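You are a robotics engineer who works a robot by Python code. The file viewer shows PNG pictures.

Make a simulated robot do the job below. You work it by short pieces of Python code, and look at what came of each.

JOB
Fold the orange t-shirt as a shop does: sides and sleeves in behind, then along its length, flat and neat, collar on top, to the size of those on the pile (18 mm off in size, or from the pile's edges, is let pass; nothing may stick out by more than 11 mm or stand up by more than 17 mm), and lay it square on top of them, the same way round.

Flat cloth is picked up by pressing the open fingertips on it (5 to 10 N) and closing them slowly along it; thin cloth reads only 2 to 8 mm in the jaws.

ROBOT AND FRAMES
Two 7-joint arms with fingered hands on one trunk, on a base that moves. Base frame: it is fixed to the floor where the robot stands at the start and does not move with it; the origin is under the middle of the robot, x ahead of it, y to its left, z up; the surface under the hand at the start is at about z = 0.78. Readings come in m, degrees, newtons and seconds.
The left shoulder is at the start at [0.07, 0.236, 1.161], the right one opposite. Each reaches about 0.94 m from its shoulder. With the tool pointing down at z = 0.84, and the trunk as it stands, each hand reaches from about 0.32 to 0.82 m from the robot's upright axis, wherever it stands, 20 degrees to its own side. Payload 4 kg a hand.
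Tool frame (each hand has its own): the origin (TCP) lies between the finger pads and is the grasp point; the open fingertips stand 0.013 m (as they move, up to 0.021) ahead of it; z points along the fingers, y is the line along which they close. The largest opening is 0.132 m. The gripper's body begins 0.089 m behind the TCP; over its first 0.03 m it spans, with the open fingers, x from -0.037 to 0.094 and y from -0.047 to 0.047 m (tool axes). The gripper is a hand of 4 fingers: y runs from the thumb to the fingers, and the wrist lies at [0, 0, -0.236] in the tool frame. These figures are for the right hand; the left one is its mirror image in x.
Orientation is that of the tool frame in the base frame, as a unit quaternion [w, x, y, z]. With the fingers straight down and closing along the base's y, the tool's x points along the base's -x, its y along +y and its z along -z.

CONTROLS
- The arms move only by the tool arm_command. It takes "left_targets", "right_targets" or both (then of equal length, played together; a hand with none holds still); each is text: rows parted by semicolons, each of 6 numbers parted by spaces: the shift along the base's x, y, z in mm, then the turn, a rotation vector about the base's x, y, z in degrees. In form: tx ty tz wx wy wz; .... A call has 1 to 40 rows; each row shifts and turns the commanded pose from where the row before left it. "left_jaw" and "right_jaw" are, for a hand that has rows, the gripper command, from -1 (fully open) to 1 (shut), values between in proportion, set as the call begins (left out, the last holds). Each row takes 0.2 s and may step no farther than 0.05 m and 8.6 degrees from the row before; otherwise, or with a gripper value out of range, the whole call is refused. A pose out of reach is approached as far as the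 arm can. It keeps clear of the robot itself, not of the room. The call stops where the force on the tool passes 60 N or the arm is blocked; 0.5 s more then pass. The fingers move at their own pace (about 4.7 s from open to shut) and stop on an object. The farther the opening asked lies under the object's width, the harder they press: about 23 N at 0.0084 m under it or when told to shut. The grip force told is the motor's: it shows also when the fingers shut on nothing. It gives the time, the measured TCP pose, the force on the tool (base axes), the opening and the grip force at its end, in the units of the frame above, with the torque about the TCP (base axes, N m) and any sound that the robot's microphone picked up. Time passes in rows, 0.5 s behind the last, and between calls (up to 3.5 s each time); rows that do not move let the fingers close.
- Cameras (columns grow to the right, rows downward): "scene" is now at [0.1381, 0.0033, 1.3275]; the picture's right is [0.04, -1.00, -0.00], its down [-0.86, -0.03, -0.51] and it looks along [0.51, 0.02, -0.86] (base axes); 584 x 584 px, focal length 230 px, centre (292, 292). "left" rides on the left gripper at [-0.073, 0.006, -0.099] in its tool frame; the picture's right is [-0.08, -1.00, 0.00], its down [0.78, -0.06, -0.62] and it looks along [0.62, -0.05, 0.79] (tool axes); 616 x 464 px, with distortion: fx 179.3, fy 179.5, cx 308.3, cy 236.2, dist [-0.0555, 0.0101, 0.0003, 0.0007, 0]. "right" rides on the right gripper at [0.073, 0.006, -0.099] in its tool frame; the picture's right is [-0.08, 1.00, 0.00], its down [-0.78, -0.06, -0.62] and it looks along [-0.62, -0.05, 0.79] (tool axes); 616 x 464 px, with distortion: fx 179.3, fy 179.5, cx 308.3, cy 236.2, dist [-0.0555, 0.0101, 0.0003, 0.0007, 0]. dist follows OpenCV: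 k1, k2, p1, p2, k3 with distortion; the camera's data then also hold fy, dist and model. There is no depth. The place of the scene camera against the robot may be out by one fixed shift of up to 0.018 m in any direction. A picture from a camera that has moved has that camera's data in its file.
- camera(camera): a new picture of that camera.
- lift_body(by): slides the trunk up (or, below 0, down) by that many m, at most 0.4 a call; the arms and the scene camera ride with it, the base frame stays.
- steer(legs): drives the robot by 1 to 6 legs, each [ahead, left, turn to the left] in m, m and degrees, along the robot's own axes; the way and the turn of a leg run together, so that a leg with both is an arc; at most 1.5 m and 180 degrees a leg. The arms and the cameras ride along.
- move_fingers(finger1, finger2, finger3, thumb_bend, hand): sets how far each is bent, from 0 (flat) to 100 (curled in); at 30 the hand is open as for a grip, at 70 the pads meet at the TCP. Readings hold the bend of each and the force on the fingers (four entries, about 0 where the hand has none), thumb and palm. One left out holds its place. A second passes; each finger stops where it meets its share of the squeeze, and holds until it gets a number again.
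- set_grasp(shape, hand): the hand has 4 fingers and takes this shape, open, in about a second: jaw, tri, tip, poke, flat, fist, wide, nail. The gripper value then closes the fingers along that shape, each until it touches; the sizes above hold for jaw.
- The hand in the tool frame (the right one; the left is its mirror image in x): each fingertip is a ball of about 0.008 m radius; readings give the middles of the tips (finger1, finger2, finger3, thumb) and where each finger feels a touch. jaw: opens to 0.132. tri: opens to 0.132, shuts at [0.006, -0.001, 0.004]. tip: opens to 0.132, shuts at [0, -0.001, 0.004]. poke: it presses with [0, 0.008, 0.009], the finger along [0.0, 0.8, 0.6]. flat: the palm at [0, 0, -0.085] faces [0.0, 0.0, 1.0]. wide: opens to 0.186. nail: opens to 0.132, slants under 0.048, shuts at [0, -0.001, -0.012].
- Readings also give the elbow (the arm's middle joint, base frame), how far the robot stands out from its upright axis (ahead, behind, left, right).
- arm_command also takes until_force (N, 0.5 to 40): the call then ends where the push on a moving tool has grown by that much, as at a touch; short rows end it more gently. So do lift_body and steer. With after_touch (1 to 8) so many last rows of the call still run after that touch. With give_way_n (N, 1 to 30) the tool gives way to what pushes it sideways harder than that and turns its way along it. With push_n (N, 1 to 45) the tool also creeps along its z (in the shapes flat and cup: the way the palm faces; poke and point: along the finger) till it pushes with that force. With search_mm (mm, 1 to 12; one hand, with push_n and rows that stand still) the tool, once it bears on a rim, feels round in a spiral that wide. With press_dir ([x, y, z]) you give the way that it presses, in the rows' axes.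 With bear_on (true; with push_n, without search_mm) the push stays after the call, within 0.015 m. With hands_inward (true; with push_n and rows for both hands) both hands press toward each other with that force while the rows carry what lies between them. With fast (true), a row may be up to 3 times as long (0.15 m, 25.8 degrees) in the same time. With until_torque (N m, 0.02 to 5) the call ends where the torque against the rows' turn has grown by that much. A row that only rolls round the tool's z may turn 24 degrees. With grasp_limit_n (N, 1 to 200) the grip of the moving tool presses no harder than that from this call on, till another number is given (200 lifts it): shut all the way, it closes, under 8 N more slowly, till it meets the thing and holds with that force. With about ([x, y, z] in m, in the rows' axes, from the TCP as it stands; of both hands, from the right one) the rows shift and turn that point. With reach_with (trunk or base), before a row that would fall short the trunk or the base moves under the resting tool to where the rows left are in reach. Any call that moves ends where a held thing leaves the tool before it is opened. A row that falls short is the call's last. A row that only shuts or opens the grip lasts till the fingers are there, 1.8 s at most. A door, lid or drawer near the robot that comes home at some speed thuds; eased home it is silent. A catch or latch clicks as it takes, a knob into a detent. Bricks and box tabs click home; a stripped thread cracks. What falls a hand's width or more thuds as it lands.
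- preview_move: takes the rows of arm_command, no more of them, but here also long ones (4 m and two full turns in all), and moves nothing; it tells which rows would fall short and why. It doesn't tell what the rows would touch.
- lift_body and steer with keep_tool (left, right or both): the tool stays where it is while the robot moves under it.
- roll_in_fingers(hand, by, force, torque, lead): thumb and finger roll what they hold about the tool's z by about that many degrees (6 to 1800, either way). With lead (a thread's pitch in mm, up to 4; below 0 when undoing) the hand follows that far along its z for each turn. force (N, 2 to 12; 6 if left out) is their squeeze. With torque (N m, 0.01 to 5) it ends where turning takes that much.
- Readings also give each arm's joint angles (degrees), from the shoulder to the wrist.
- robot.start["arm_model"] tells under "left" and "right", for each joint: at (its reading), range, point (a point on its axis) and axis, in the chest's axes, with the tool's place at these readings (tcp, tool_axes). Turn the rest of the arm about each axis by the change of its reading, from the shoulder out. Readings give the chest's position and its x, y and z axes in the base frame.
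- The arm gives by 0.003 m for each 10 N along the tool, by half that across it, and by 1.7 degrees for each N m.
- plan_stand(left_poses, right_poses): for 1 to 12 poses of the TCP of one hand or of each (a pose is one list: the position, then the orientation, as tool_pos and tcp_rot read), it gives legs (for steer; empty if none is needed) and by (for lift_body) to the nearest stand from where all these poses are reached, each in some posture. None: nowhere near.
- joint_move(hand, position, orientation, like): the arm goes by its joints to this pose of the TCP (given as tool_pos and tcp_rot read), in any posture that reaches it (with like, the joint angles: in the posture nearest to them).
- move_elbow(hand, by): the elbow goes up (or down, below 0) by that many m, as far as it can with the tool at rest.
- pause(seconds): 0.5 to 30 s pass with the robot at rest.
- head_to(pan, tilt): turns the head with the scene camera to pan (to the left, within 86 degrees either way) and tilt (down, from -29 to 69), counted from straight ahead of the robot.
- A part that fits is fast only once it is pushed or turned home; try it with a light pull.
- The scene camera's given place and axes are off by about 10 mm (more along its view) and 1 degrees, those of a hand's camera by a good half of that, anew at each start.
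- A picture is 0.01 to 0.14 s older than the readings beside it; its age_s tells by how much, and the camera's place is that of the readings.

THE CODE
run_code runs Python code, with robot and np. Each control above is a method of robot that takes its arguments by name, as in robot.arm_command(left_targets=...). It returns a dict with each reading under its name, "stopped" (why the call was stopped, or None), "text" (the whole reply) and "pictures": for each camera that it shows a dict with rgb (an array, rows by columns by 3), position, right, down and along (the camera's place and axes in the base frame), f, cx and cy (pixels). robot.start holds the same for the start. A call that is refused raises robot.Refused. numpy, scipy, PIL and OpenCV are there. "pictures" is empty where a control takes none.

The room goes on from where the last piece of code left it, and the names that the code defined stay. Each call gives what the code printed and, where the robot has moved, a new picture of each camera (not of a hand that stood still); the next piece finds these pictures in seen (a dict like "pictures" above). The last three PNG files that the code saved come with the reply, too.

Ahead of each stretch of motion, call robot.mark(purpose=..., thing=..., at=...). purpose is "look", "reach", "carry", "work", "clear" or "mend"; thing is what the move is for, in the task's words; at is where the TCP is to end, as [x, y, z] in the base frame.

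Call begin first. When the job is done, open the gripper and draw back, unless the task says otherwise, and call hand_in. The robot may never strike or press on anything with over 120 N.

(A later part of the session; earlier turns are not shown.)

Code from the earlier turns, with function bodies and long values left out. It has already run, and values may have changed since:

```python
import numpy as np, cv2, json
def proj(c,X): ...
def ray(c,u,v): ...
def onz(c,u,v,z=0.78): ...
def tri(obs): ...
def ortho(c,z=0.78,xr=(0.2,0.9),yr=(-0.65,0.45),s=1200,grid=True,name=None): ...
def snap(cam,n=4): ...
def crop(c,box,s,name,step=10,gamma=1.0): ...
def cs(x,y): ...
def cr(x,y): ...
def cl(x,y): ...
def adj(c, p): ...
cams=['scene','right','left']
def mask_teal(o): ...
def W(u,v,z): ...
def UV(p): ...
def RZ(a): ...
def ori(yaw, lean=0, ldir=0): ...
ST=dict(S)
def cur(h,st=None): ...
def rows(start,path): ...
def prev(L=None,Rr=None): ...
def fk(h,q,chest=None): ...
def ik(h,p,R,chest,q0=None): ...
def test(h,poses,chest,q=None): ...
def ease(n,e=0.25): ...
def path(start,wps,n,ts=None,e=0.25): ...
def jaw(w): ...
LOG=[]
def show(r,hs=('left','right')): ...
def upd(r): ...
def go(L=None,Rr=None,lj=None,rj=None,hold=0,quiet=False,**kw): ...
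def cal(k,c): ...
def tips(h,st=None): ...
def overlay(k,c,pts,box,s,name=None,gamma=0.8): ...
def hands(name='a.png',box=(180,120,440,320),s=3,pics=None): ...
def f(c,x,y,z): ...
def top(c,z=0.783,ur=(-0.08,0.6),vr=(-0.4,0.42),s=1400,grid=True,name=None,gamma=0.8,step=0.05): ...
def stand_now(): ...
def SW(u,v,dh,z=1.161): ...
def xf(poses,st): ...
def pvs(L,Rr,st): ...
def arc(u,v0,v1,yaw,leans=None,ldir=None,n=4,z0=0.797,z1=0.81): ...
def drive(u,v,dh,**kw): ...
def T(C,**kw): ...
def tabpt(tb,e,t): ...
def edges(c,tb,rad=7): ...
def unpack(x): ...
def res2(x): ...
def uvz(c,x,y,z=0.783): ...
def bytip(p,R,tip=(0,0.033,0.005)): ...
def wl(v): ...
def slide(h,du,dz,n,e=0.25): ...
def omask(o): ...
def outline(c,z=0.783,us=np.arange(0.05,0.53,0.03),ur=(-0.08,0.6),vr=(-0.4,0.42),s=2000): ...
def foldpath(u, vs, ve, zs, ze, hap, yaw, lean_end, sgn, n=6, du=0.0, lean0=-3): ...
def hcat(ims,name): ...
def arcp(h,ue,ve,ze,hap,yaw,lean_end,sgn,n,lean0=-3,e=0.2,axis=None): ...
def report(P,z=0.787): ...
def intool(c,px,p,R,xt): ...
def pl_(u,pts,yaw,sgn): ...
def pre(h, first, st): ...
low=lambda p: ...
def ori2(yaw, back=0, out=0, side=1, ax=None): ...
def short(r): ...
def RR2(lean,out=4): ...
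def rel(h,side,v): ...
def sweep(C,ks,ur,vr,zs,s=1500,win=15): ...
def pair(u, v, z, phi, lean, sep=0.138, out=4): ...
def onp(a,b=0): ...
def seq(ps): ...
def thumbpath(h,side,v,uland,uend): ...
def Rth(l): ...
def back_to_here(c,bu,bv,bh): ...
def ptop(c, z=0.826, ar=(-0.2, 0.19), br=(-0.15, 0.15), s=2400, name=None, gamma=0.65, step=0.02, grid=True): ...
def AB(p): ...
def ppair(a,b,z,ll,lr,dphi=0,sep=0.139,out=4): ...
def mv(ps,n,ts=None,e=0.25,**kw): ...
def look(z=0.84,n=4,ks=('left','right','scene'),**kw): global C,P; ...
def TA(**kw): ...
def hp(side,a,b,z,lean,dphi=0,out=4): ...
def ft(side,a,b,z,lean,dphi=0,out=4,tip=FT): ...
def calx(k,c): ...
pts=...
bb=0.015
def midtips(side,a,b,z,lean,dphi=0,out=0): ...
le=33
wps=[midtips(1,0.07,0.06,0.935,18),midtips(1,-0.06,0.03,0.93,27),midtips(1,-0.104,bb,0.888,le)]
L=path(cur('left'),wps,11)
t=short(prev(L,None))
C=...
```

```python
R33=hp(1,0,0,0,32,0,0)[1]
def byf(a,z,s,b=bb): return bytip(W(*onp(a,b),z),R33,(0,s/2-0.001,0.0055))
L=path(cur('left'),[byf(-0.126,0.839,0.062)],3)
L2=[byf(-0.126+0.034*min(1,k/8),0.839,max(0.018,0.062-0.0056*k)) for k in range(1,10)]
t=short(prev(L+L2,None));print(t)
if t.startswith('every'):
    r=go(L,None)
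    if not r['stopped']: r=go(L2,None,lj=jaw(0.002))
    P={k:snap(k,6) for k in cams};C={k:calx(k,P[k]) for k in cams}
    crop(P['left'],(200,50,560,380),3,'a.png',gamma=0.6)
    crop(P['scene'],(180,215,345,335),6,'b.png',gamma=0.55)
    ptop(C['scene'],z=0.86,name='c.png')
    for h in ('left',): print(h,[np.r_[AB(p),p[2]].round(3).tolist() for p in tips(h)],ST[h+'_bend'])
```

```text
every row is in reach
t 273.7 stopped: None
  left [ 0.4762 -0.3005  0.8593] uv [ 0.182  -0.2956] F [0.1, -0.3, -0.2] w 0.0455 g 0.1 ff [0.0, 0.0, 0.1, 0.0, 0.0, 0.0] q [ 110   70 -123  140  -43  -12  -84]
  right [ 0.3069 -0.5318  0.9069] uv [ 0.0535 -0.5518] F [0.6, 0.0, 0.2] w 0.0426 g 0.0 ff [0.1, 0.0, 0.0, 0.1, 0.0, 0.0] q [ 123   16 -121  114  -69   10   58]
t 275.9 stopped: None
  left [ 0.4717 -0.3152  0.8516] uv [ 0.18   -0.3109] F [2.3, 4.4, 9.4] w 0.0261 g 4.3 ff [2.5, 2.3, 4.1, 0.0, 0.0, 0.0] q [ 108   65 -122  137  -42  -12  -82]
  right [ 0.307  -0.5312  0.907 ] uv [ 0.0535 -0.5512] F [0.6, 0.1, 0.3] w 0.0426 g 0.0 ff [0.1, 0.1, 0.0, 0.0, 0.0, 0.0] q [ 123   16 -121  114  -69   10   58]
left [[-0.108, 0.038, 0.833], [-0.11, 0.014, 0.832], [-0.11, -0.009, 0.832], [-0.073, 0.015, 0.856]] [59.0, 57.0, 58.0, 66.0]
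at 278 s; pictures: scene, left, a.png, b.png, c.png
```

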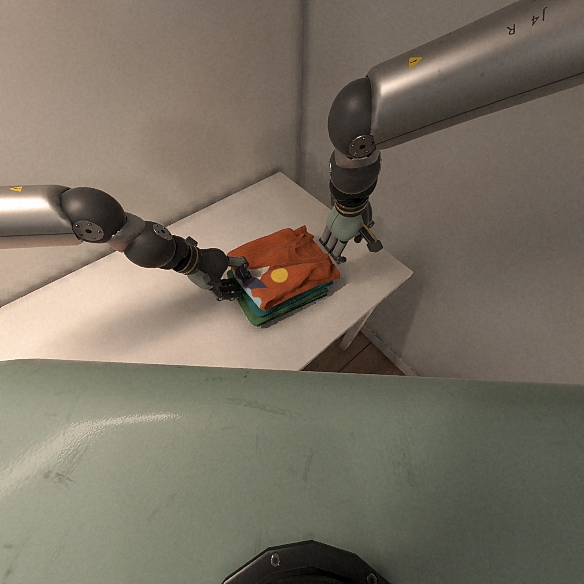

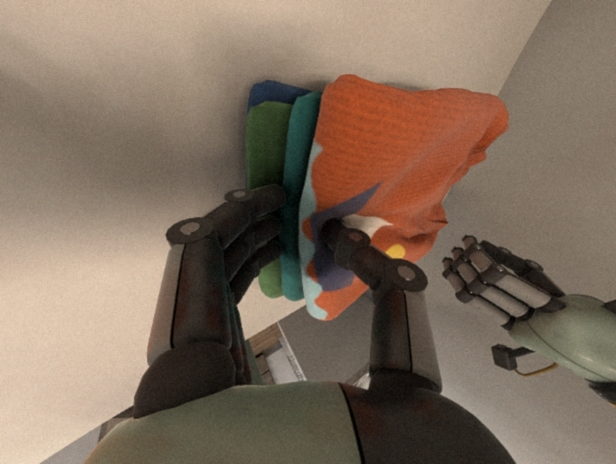

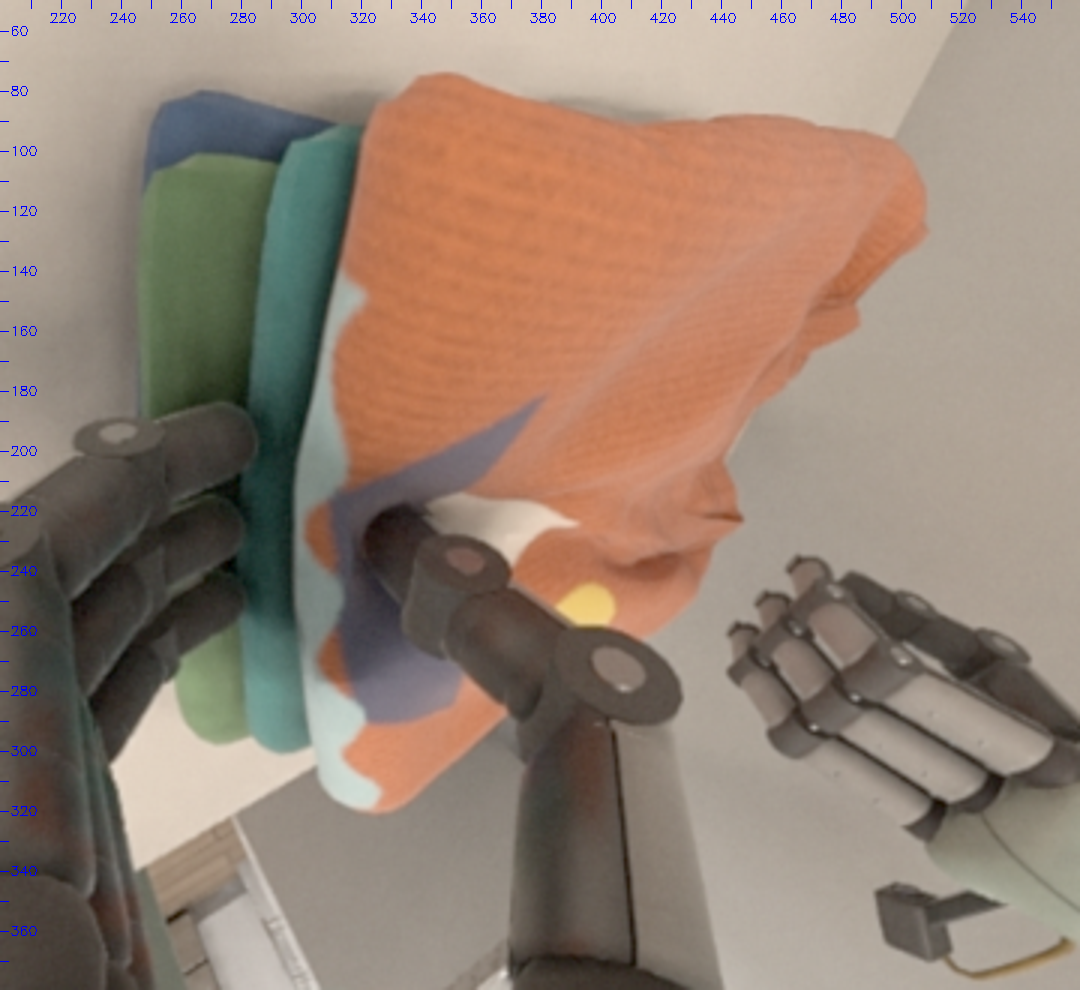

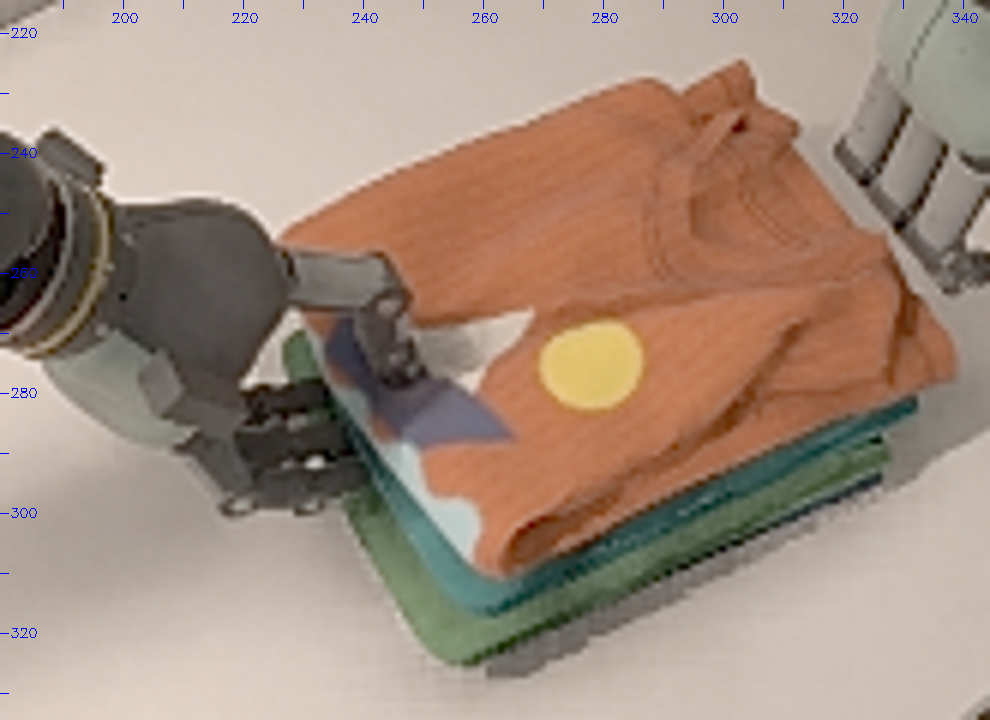

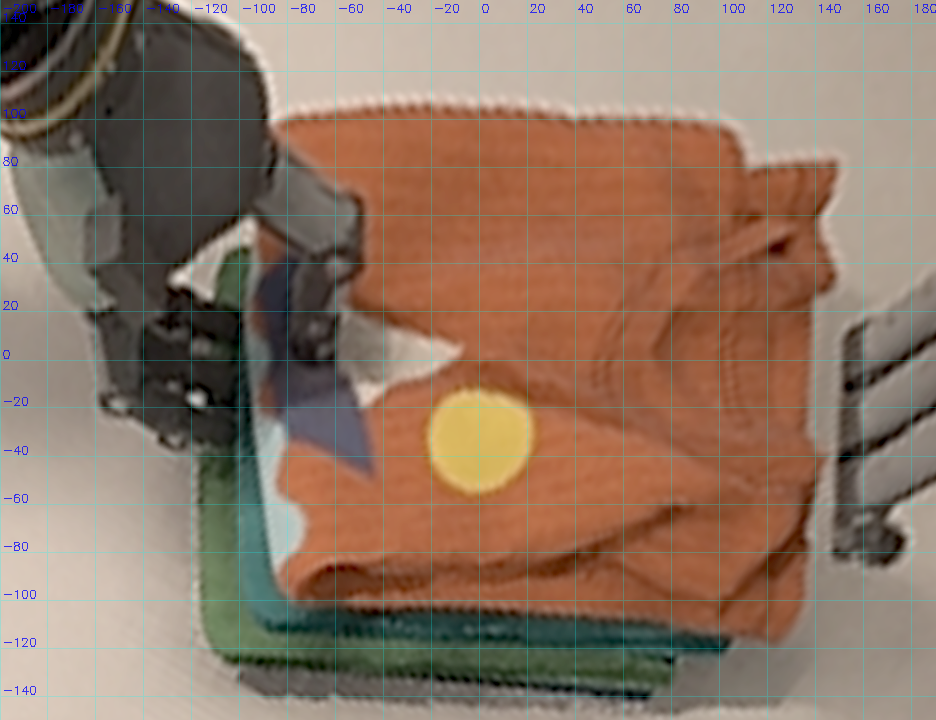

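```python
p,R=cur('left')
print(LOG[-1].get('left_touch'))
for q in LOG[-1].get('left_touch') or []:
    if q is not None:
        w=p+R.apply(q);print(np.r_[AB(w),w[2]].round(4))
print(LOG[-1]['text'][:900])
crop(P['right'],(340,110,616,360),4,'a.png',gamma=0.6)
ptop(C['right'],z=0.828,name='b.png')
ptop(C['scene'],z=0.826,name='c.png')
```

```text
[[-0.0217, 0.0198, 0.0081], [0.0017, 0.0224, 0.0084], [0.0237, 0.0241, 0.0096], None]
[-0.1009  0.0364  0.8342]
[-0.103   0.013   0.8327]
[-0.1038 -0.009   0.8309]
time: 275.9
left_tool_pos: [0.4717, -0.3152, 0.8516]
left_tcp_rot: [-0.044, 0.147, 0.951, -0.27]
left_force: [2.3, 4.4, 9.4]
left_wrist_torque: [0.11, 0.06, -0.1]
left_gripper_width: 0.0261
left_finger_force: 4.3
left_shape: jaw
left_bend: [59.0, 57.0, 58.0, 66.0]
left_finger forces: [2.5, 2.3, 4.1, 0.0, 0.0, 0.0]
left_fingertips: [[-0.0232, 0.0261, 0.0053], [0.0003, 0.0287, 0.0052], [0.0234, 0.0285, 0.005], [0.0002, -0.0151, 0.0041]]
left_touch: [[-0.0217, 0.0198, 0.0081], [0.0017, 0.0224, 0.0084], [0.0237, 0.0241, 0.0096], -]
left_joint angles: [108.2, 65.4, -122.2, 137.2, -42.4, -12.0, -82.0]
left_elbow: [0.6518, 0.079, 1.201]
right_tool_pos: [0.307, -0.5312, 0.907]
right_tcp_rot: [0.016, 0.153, 0.98, -0.128]
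right_force: [0.6, 0.1, 0.3]
right_wrist_torque: [-0.02, 0.1, -0.02]
right_gripper_width: 0.0426
right_finger_force: 0.0
right_shape: jaw
right_bend: [57.0, 57.0, 57.0, 57.0]
rig
at 278 s; pictures: a.png, b.png, c.png
```

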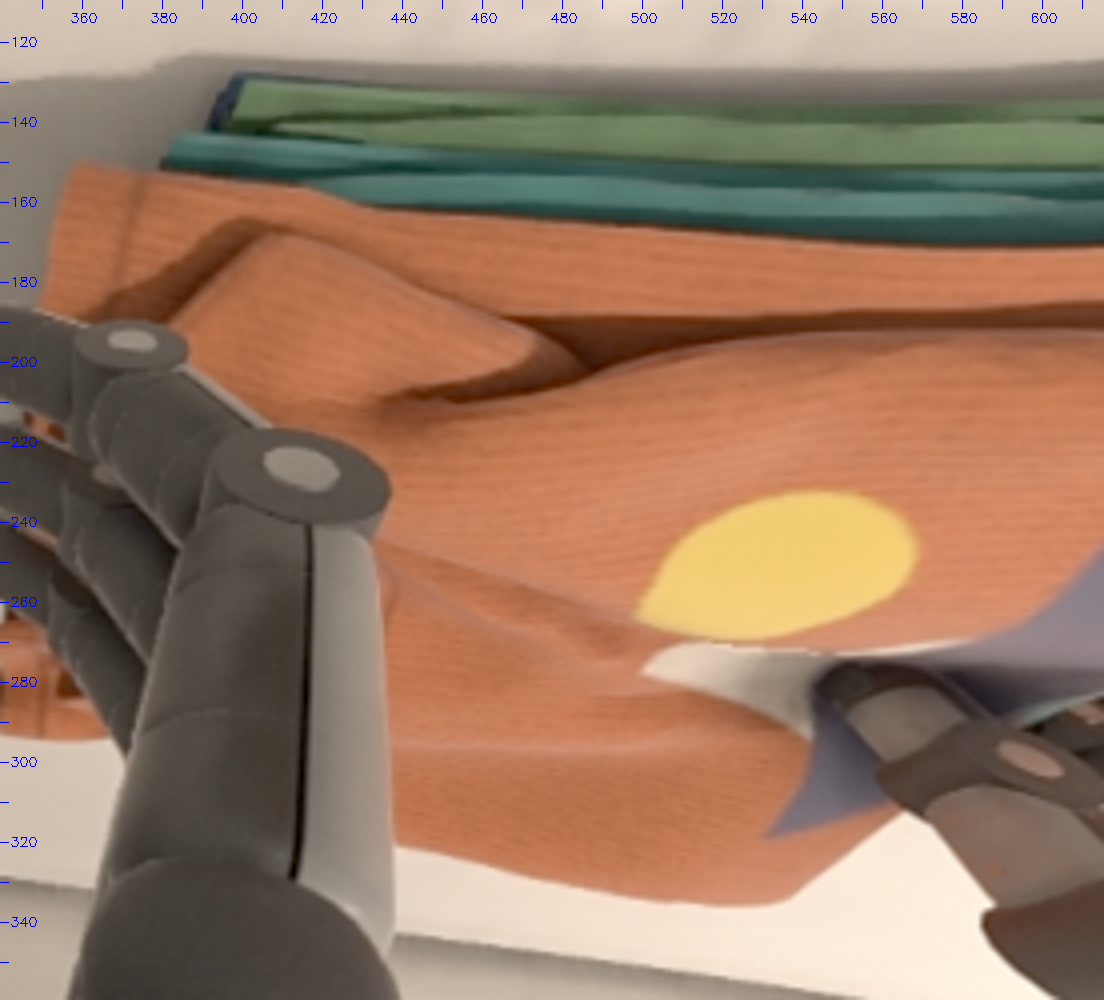

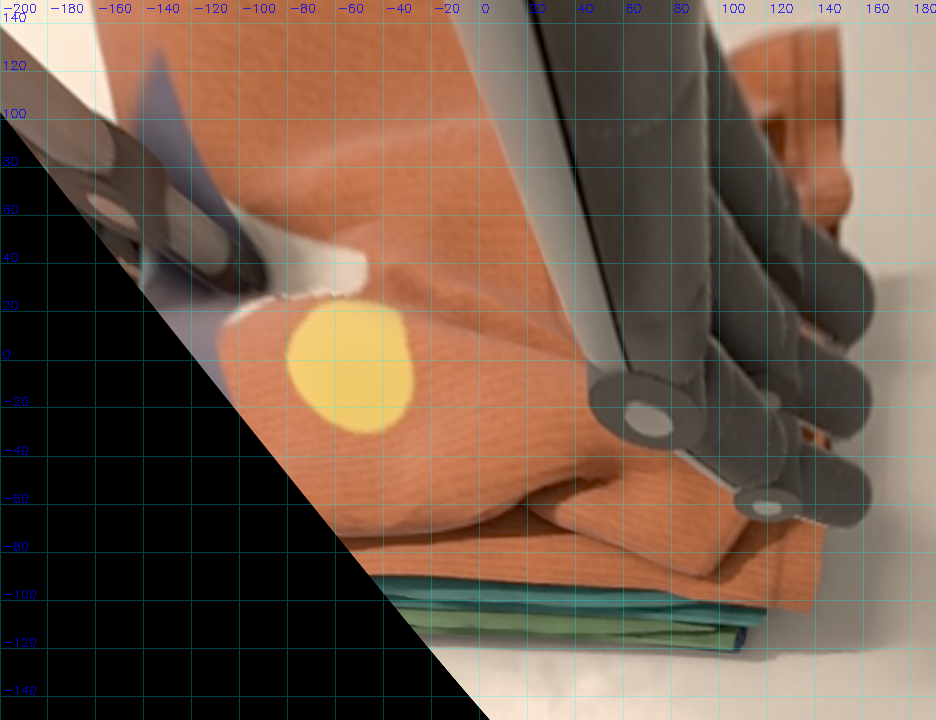

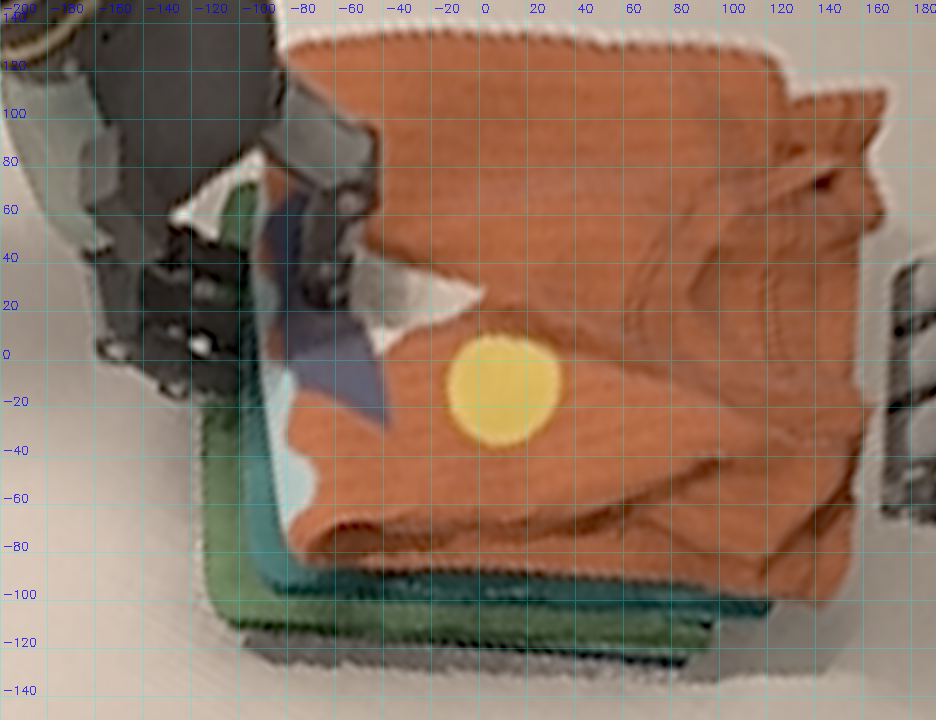

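```python
def byf2(a,z,s,lean,b=bb): return bytip(W(*onp(a,b),z),hp(1,0,0,0,lean,0,0)[1],(0,s/2-0.001,0.0055))
L=path(cur('left'),[byf2(-0.116,0.840,0.057,30),byf2(-0.114,0.852,0.057,23),byf2(-0.106,0.850,0.057,20)],5)
L2=[byf2(-0.102,0.8495,0.057,20),byf2(-0.097,0.849,0.057,20)]
t=short(prev(L+L2,None));print(t)
if t.startswith('every'):
    robot.mark(purpose='mend',thing='fold edge of the orange t-shirt, taken above the teal one',at=[float(x) for x in L2[-1][0]])
    r=go(L,None,lj=jaw(0.041))
    if not r['stopped']: r=go(L2,None,until_force=2.5)
    P={k:snap(k,6) for k in cams};C={k:calx(k,P[k]) for k in cams}
    crop(P['left'],(200,50,560,380),3,'a.png',gamma=0.6)
    crop(P['scene'],(180,215,345,335),6,'b.png',gamma=0.55)
    ptop(C['scene'],z=0.86,name='c.png')
    for h in ('left',): print(h,[np.r_[AB(p),p[2]].round(3).tolist() for p in tips(h)],ST[h+'_bend'],r.get('left_touch'))
```

```text
every row is in reach
t 283.0 stopped: None
  left [ 0.4696 -0.3226  0.8616] uv [ 0.1792 -0.3185] F [0.1, -0.2, -0.1] w 0.0406 g 0.0 ff [0.0, 0.0, 0.0, 0.0, 0.1, 0.0] q [ 113   52 -119  134  -54   -6  -68]
  right [ 0.3069 -0.5317  0.907 ] uv [ 0.0535 -0.5517] F [0.7, -0.3, -0.2] w 0.0426 g 0.2 ff [0.0, 0.1, 0.0, 0.0, 0.1, 0.1] q [ 123   16 -121  114  -69   10   58]
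t 284.4 stopped: stopped in row 2 (left hand): the force on the tool changed by as much as was asked; the commanded pose now lies on the row's line, as far along as the tool got
  left [ 0.4674 -0.3288  0.8635] uv [ 0.1781 -0.325 ] F [0.1, -0.4, 0.0] w 0.0406 g 0.1 ff [0.0, 0.0, 0.1, 0.1, 0.0, 0.1] q [ 112   51 -118  133  -54   -4  -67]
  right [ 0.3069 -0.5317  0.9069] uv [ 0.0535 -0.5517] F [0.8, -0.2, -0.1] w 0.0426 g 0.0 ff [0.0, 0.0, 0.0, 0.0, 0.0, 0.0] q [ 123   16 -121  114  -69   10   58]
left [[-0.099, 0.038, 0.849], [-0.098, 0.015, 0.848], [-0.098, -0.008, 0.849], [-0.044, 0.014, 0.87]] [58.0, 58.0, 58.0, 58.0] None
at 284 s; pictures: scene, left, a.png, b.png, c.png
```

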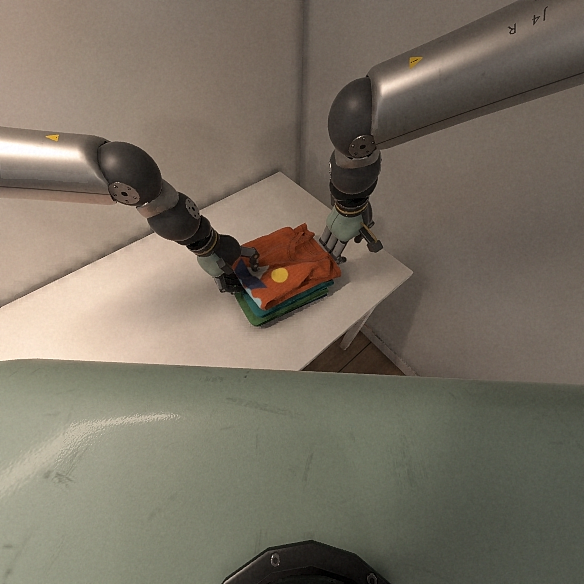

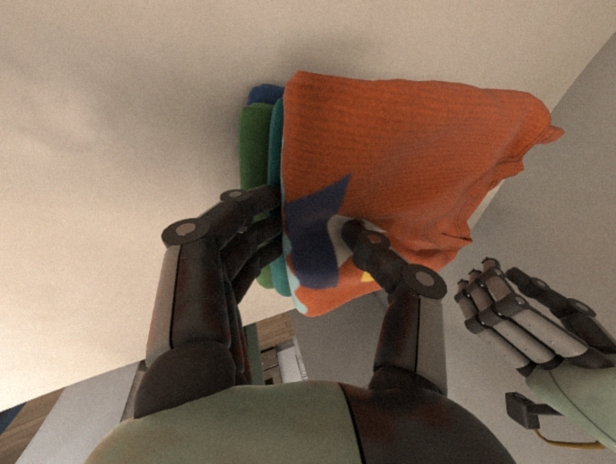

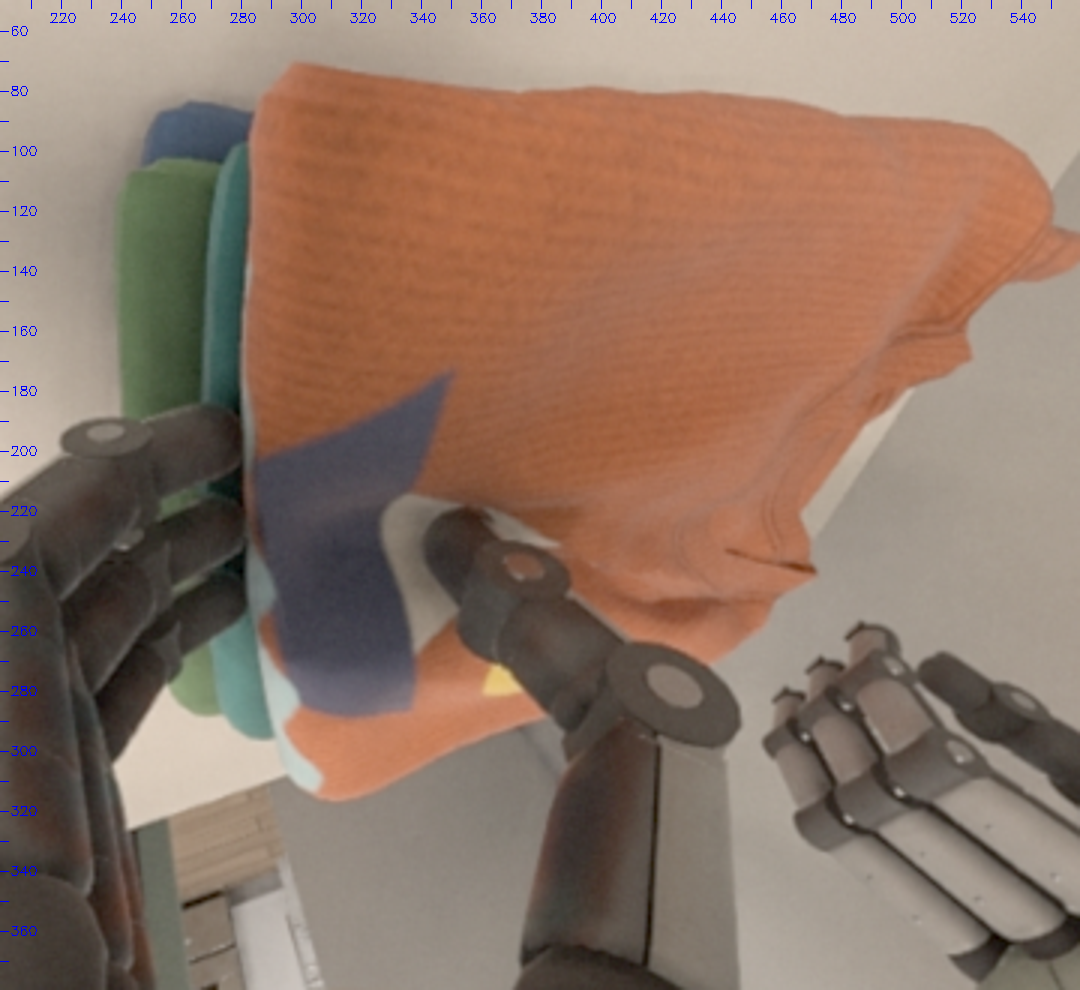

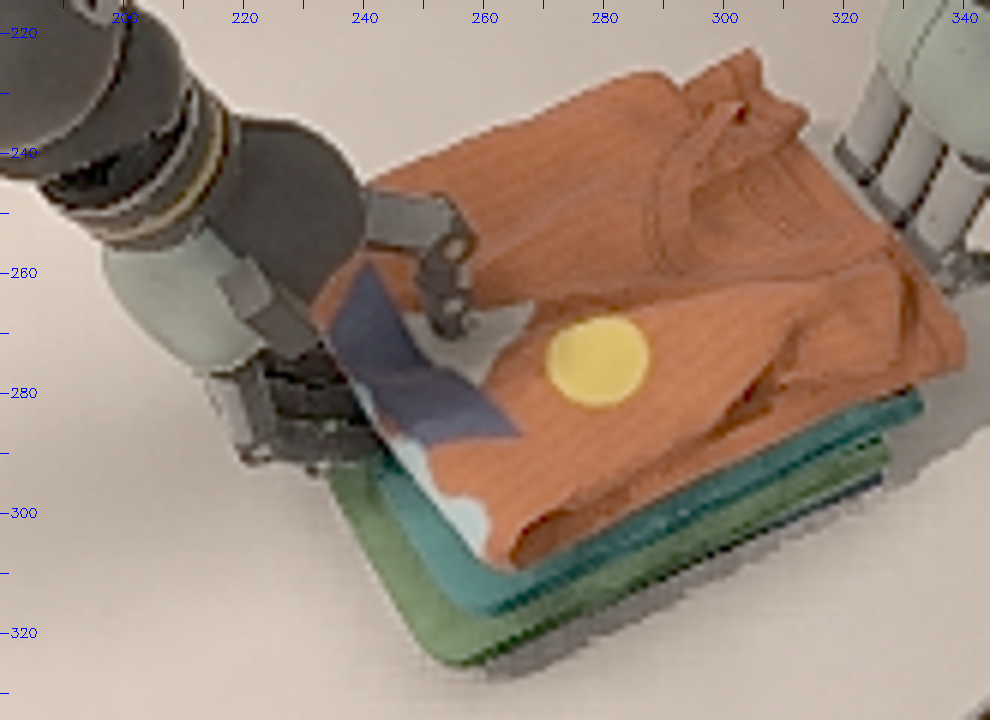

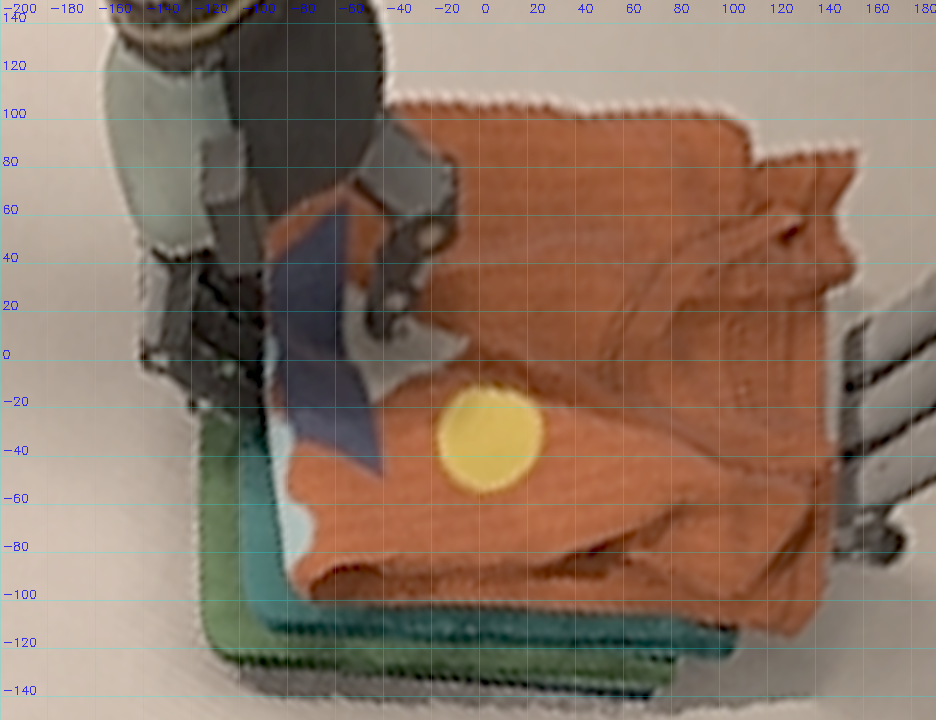

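```python
L2=[]
for k in range(1,9):
    s=max(0.018,0.057-0.0056*k);f=min(1,k/7)
    L2.append(byf2(-0.098+0.006*f,0.8495,s,20+5*f))
t=short(prev(L2,None));print(t)
if t.startswith('every'):
    r=go(L2,None,lj=jaw(0.002))
    for h in ('left',): print(h,[np.r_[AB(p),p[2]].round(3).tolist() for p in tips(h)],ST[h+'_bend'],r.get('left_touch'))
    P={k:snap(k,6) for k in cams};C={k:calx(k,P[k]) for k in cams}
    crop(P['left'],(200,50,560,380),3,'a.png',gamma=0.6)
    crop(P['scene'],(180,215,345,335),6,'b.png',gamma=0.55)
    ptop(C['scene'],z=0.86,name='c.png')
```

```text
every row is in reach
t 286.5 stopped: None
  left [ 0.4713 -0.317   0.858 ] uv [ 0.1799 -0.3127] F [0.3, -0.3, 2.1] w 0.0 g 11.5 ff [0.0, 0.8, 0.0, 0.0, 0.0, 0.0] q [ 111   58 -120  136  -50   -9  -73]
  right [ 0.307  -0.5317  0.9069] uv [ 0.0536 -0.5517] F [0.7, 0.0, -0.1] w 0.0426 g 0.0 ff [0.0, 0.0, 0.0, 0.0, 0.0, 0.0] q [ 123   16 -121  114  -69   10   58]
left [[-0.088, 0.039, 0.851], [-0.091, 0.014, 0.85], [-0.086, -0.007, 0.852], [-0.072, 0.015, 0.86]] [71.0, 70.0, 72.0, 69.0] [None, [-0.0012, 0.0063, 0.0151], None, None]
at 287 s; pictures: scene, left, a.png, b.png, c.png
```

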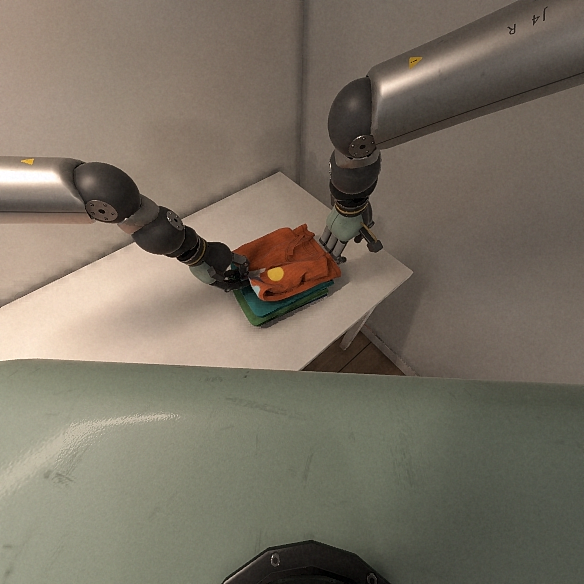

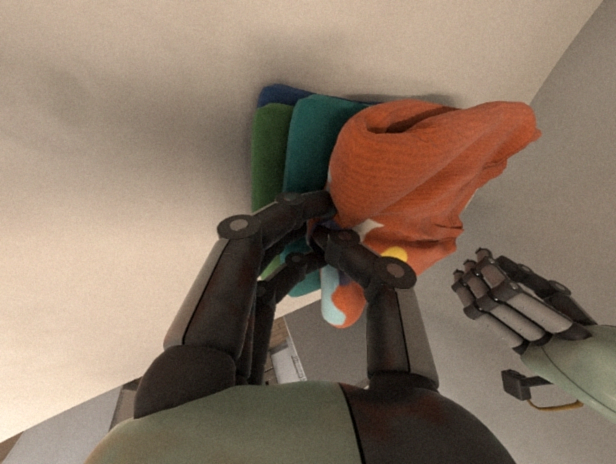

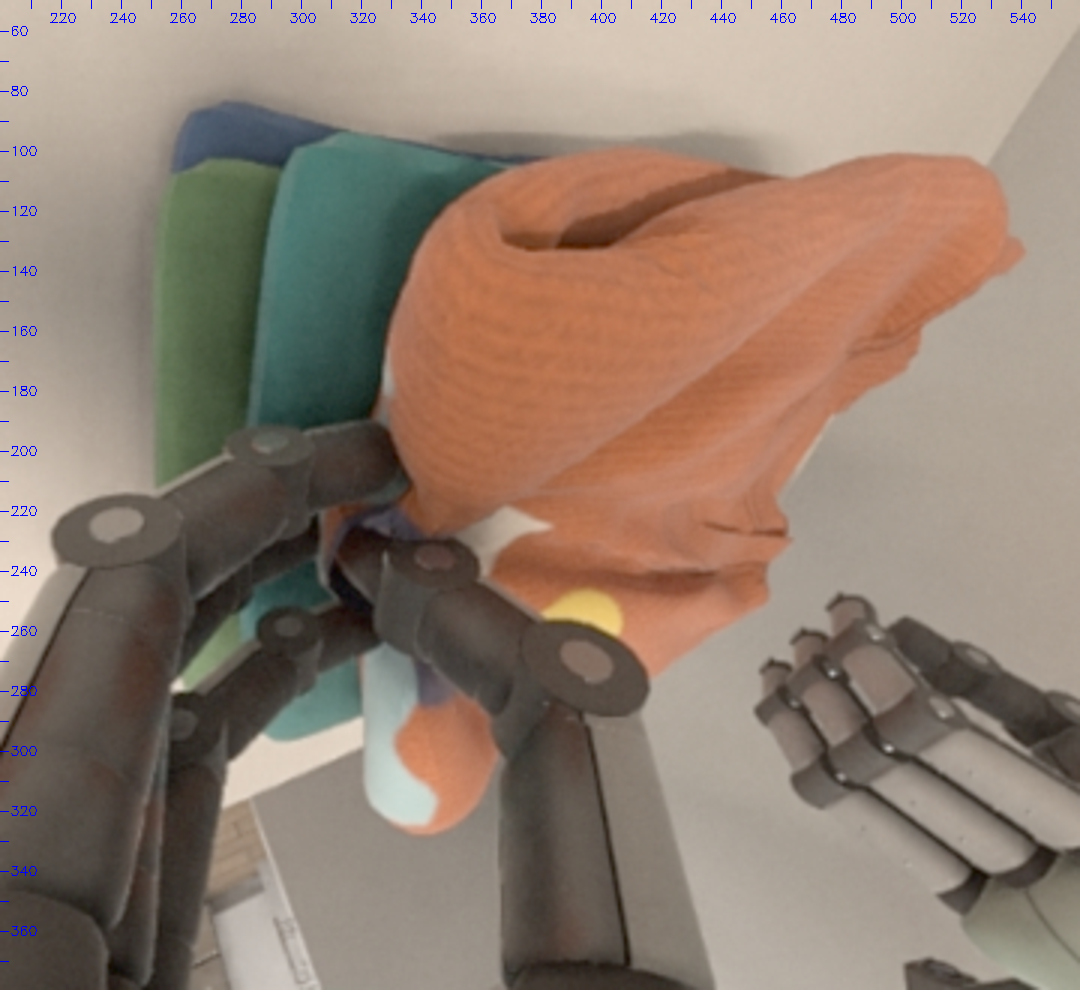

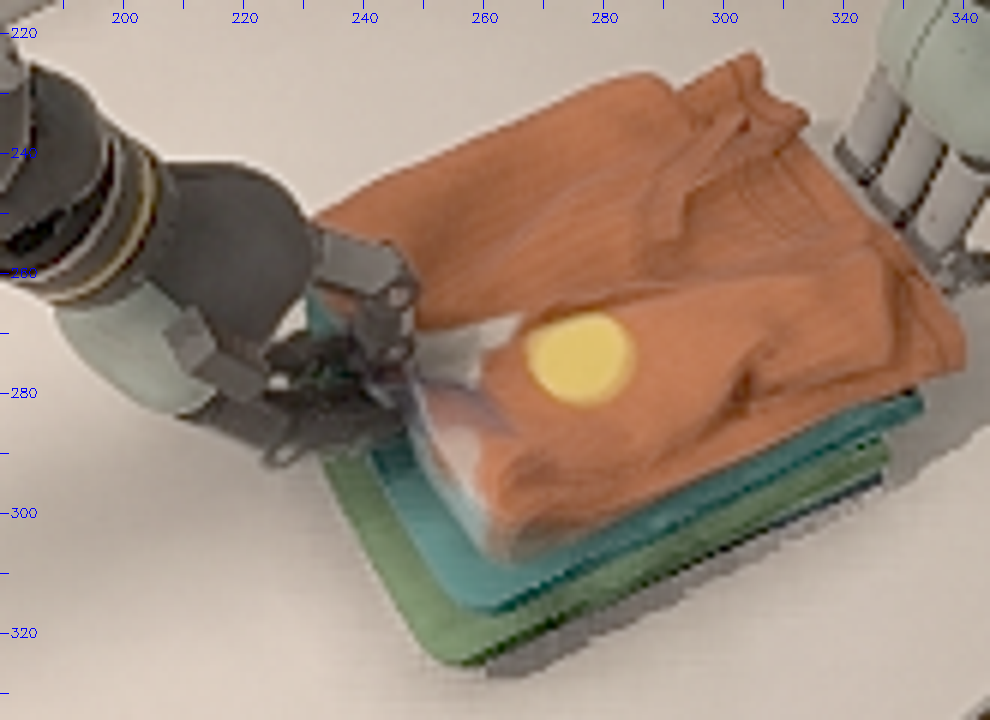

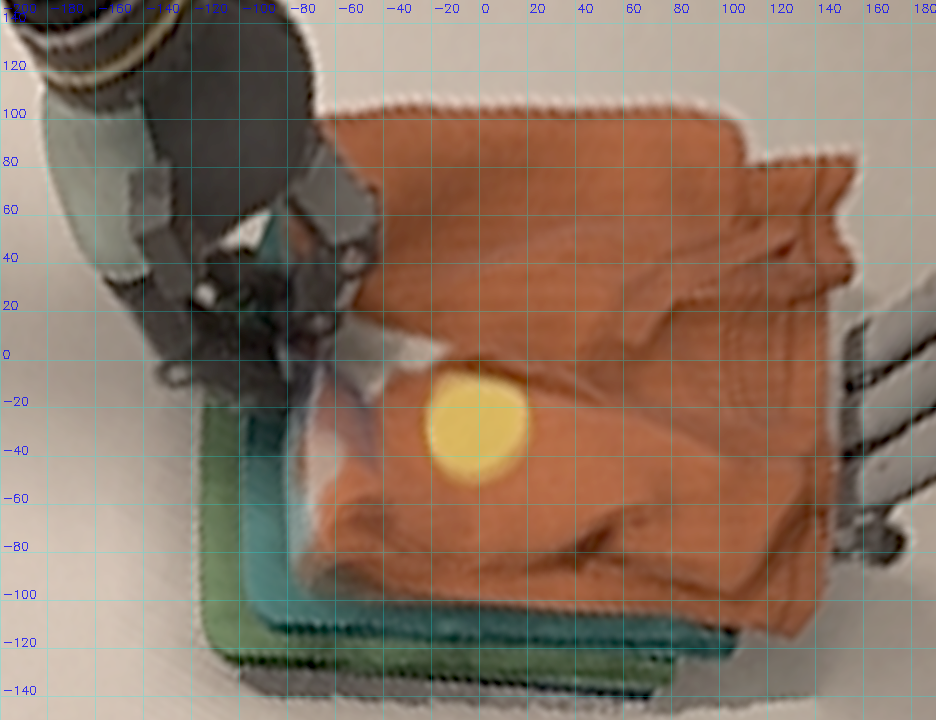

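```python
p,R=cur('left');dW=W(*onp(1,0),0)-W(*onp(0,0),0)
L=path(cur('left'),[(p-dW*0.004+[0,0,0.0035],R),(p-dW*0.025+[0,0,0.004],R)],5)
t=short(prev(L,None));print(t)
if t.startswith('every'):
    robot.mark(purpose='work',thing='draw the orange t-shirt flush with the pile',at=[float(x) for x in L[-1][0]])
    r=go(L,None)
    P={k:snap(k,6) for k in cams};C={k:calx(k,P[k]) for k in cams}
    crop(P['left'],(200,50,560,380),3,'a.png',gamma=0.6)
    crop(P['scene'],(180,215,345,335),6,'b.png',gamma=0.55)
    ptop(C['scene'],z=0.86,name='c.png')
```

```text
every row is in reach
t 288.6 stopped: None
  left [ 0.4791 -0.2933  0.8618] uv [ 0.1837 -0.288 ] F [0.1, -1.1, 0.1] w 0.0 g 22.6 ff [0.0, 0.0, 0.0, 0.0, 0.0, 0.2] q [ 112   64 -120  139  -52   -8  -75]
  right [ 0.307  -0.5315  0.9071] uv [ 0.0535 -0.5515] F [0.8, 0.0, -0.1] w 0.0426 g 0.0 ff [0.0, 0.0, 0.0, 0.0, 0.1, 0.1] q [ 123   16 -121  114  -69   10   58]
at 290 s; pictures: scene, left, a.png, b.png, c.png
```

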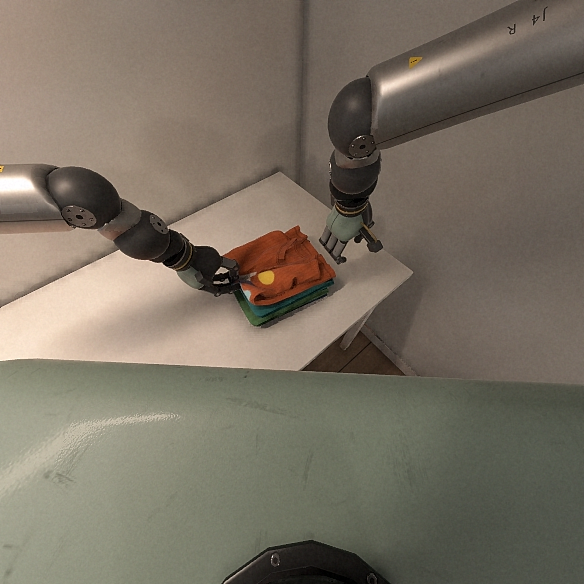

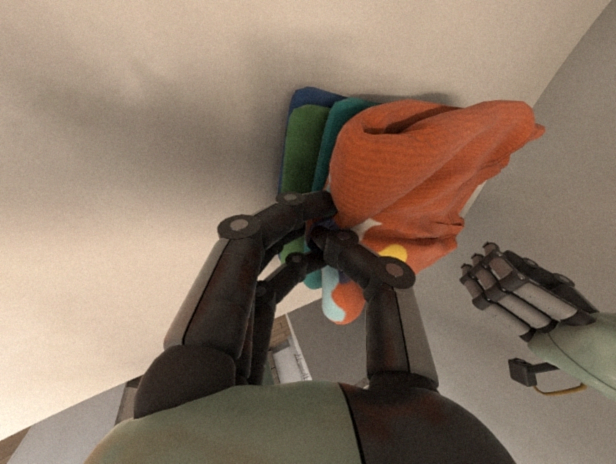

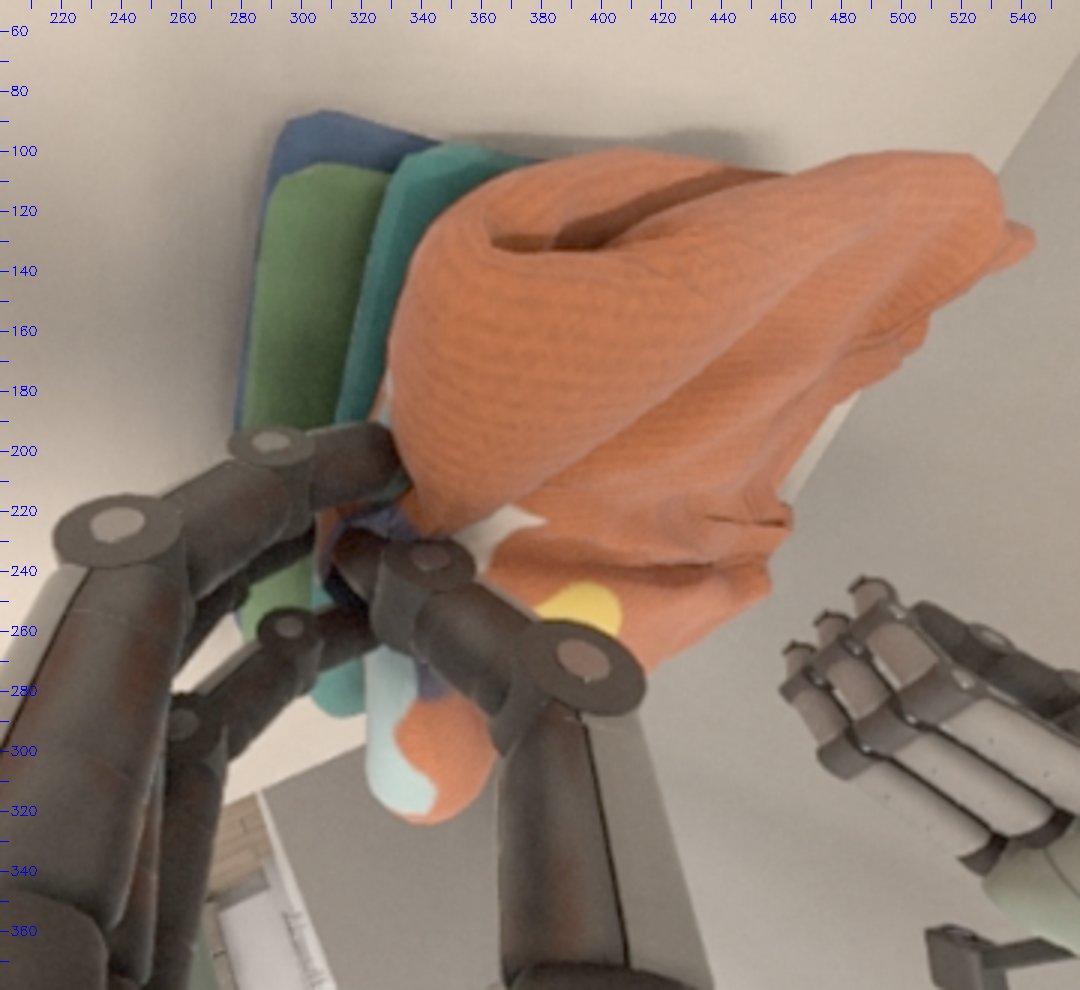

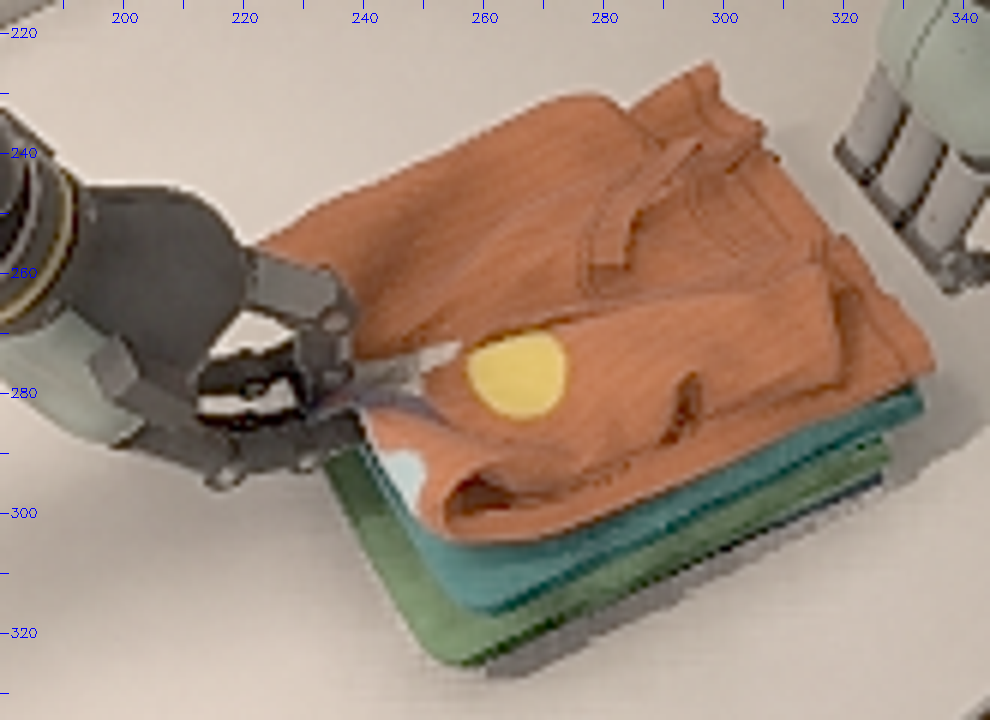

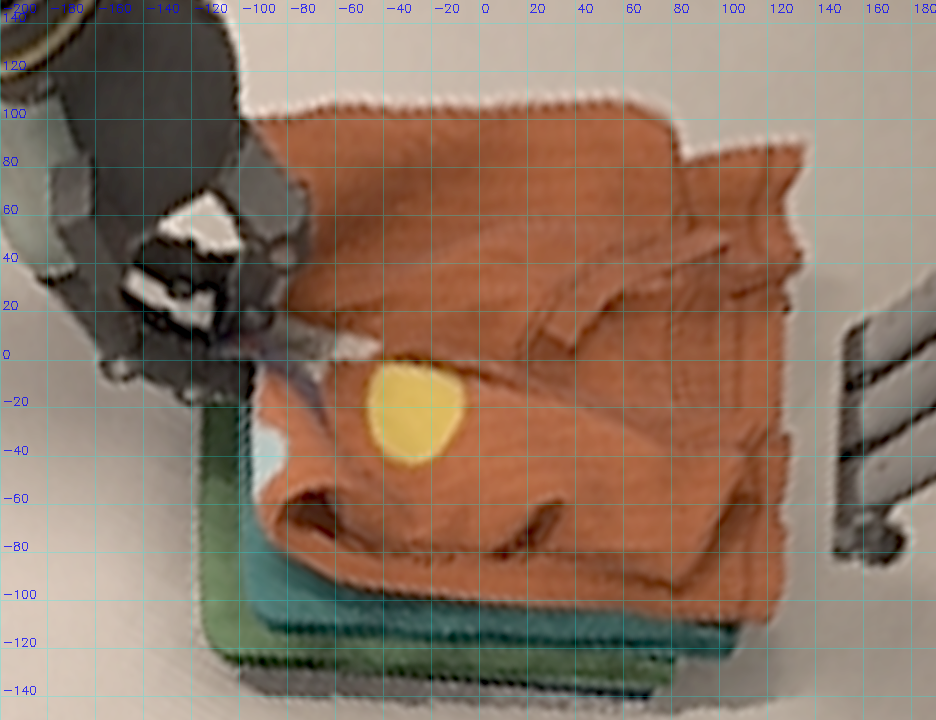

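```python
print([np.r_[AB(p),p[2]].round(3).tolist() for p in tips('left')])
a0=AB(cur('left')[0])[0]
wps=[midtips(1,a0+0.002,bb,0.8585,21),midtips(1,a0+0.004,bb,0.862,14),midtips(1,a0+0.004,bb+0.005,0.885,12),midtips(1,a0+0.04,bb+0.02,0.925,10)]
L=path(cur('left'),wps,14,ts=[0,0.3,0.58,0.78,1],e=0.1)
t=short(prev(L,None));print(t)
if t.startswith('every'):
    robot.mark(purpose='clear',thing='fold edge of the orange t-shirt',at=[float(x) for x in L[-1][0]])
    r=go(L,None,lj=jaw(0.046))
    P={k:snap(k,6) for k in cams};C={k:calx(k,P[k]) for k in cams}
    crop(P['left'],(180,50,560,380),3,'a.png',gamma=0.6)
    crop(P['scene'],(180,200,345,335),6,'b.png',gamma=0.55)
    ptop(C['scene'],z=0.86,name='c.png')
```

```text
[[-0.107, 0.038, 0.864], [-0.117, 0.015, 0.852], [-0.102, -0.007, 0.866], [-0.102, 0.015, 0.862]]
every row is in reach
t 293.4 stopped: None
  left [ 0.4865 -0.3358  0.9284] uv [ 0.1981 -0.3287] F [0.1, -0.4, 0.0] w 0.0455 g 0.1 ff [0.0, 0.1, 0.0, 0.0, 0.1, 0.1] q [ 121   44 -113  126  -67   13  -64]
  right [ 0.3068 -0.5318  0.9069] uv [ 0.0534 -0.5518] F [0.5, 0.2, -0.1] w 0.0426 g 0.1 ff [0.0, 0.0, 0.0, 0.1, 0.1, 0.0] q [ 123   16 -121  114  -69   10   58]
at 293 s; pictures: scene, left, a.png, b.png, c.png
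```

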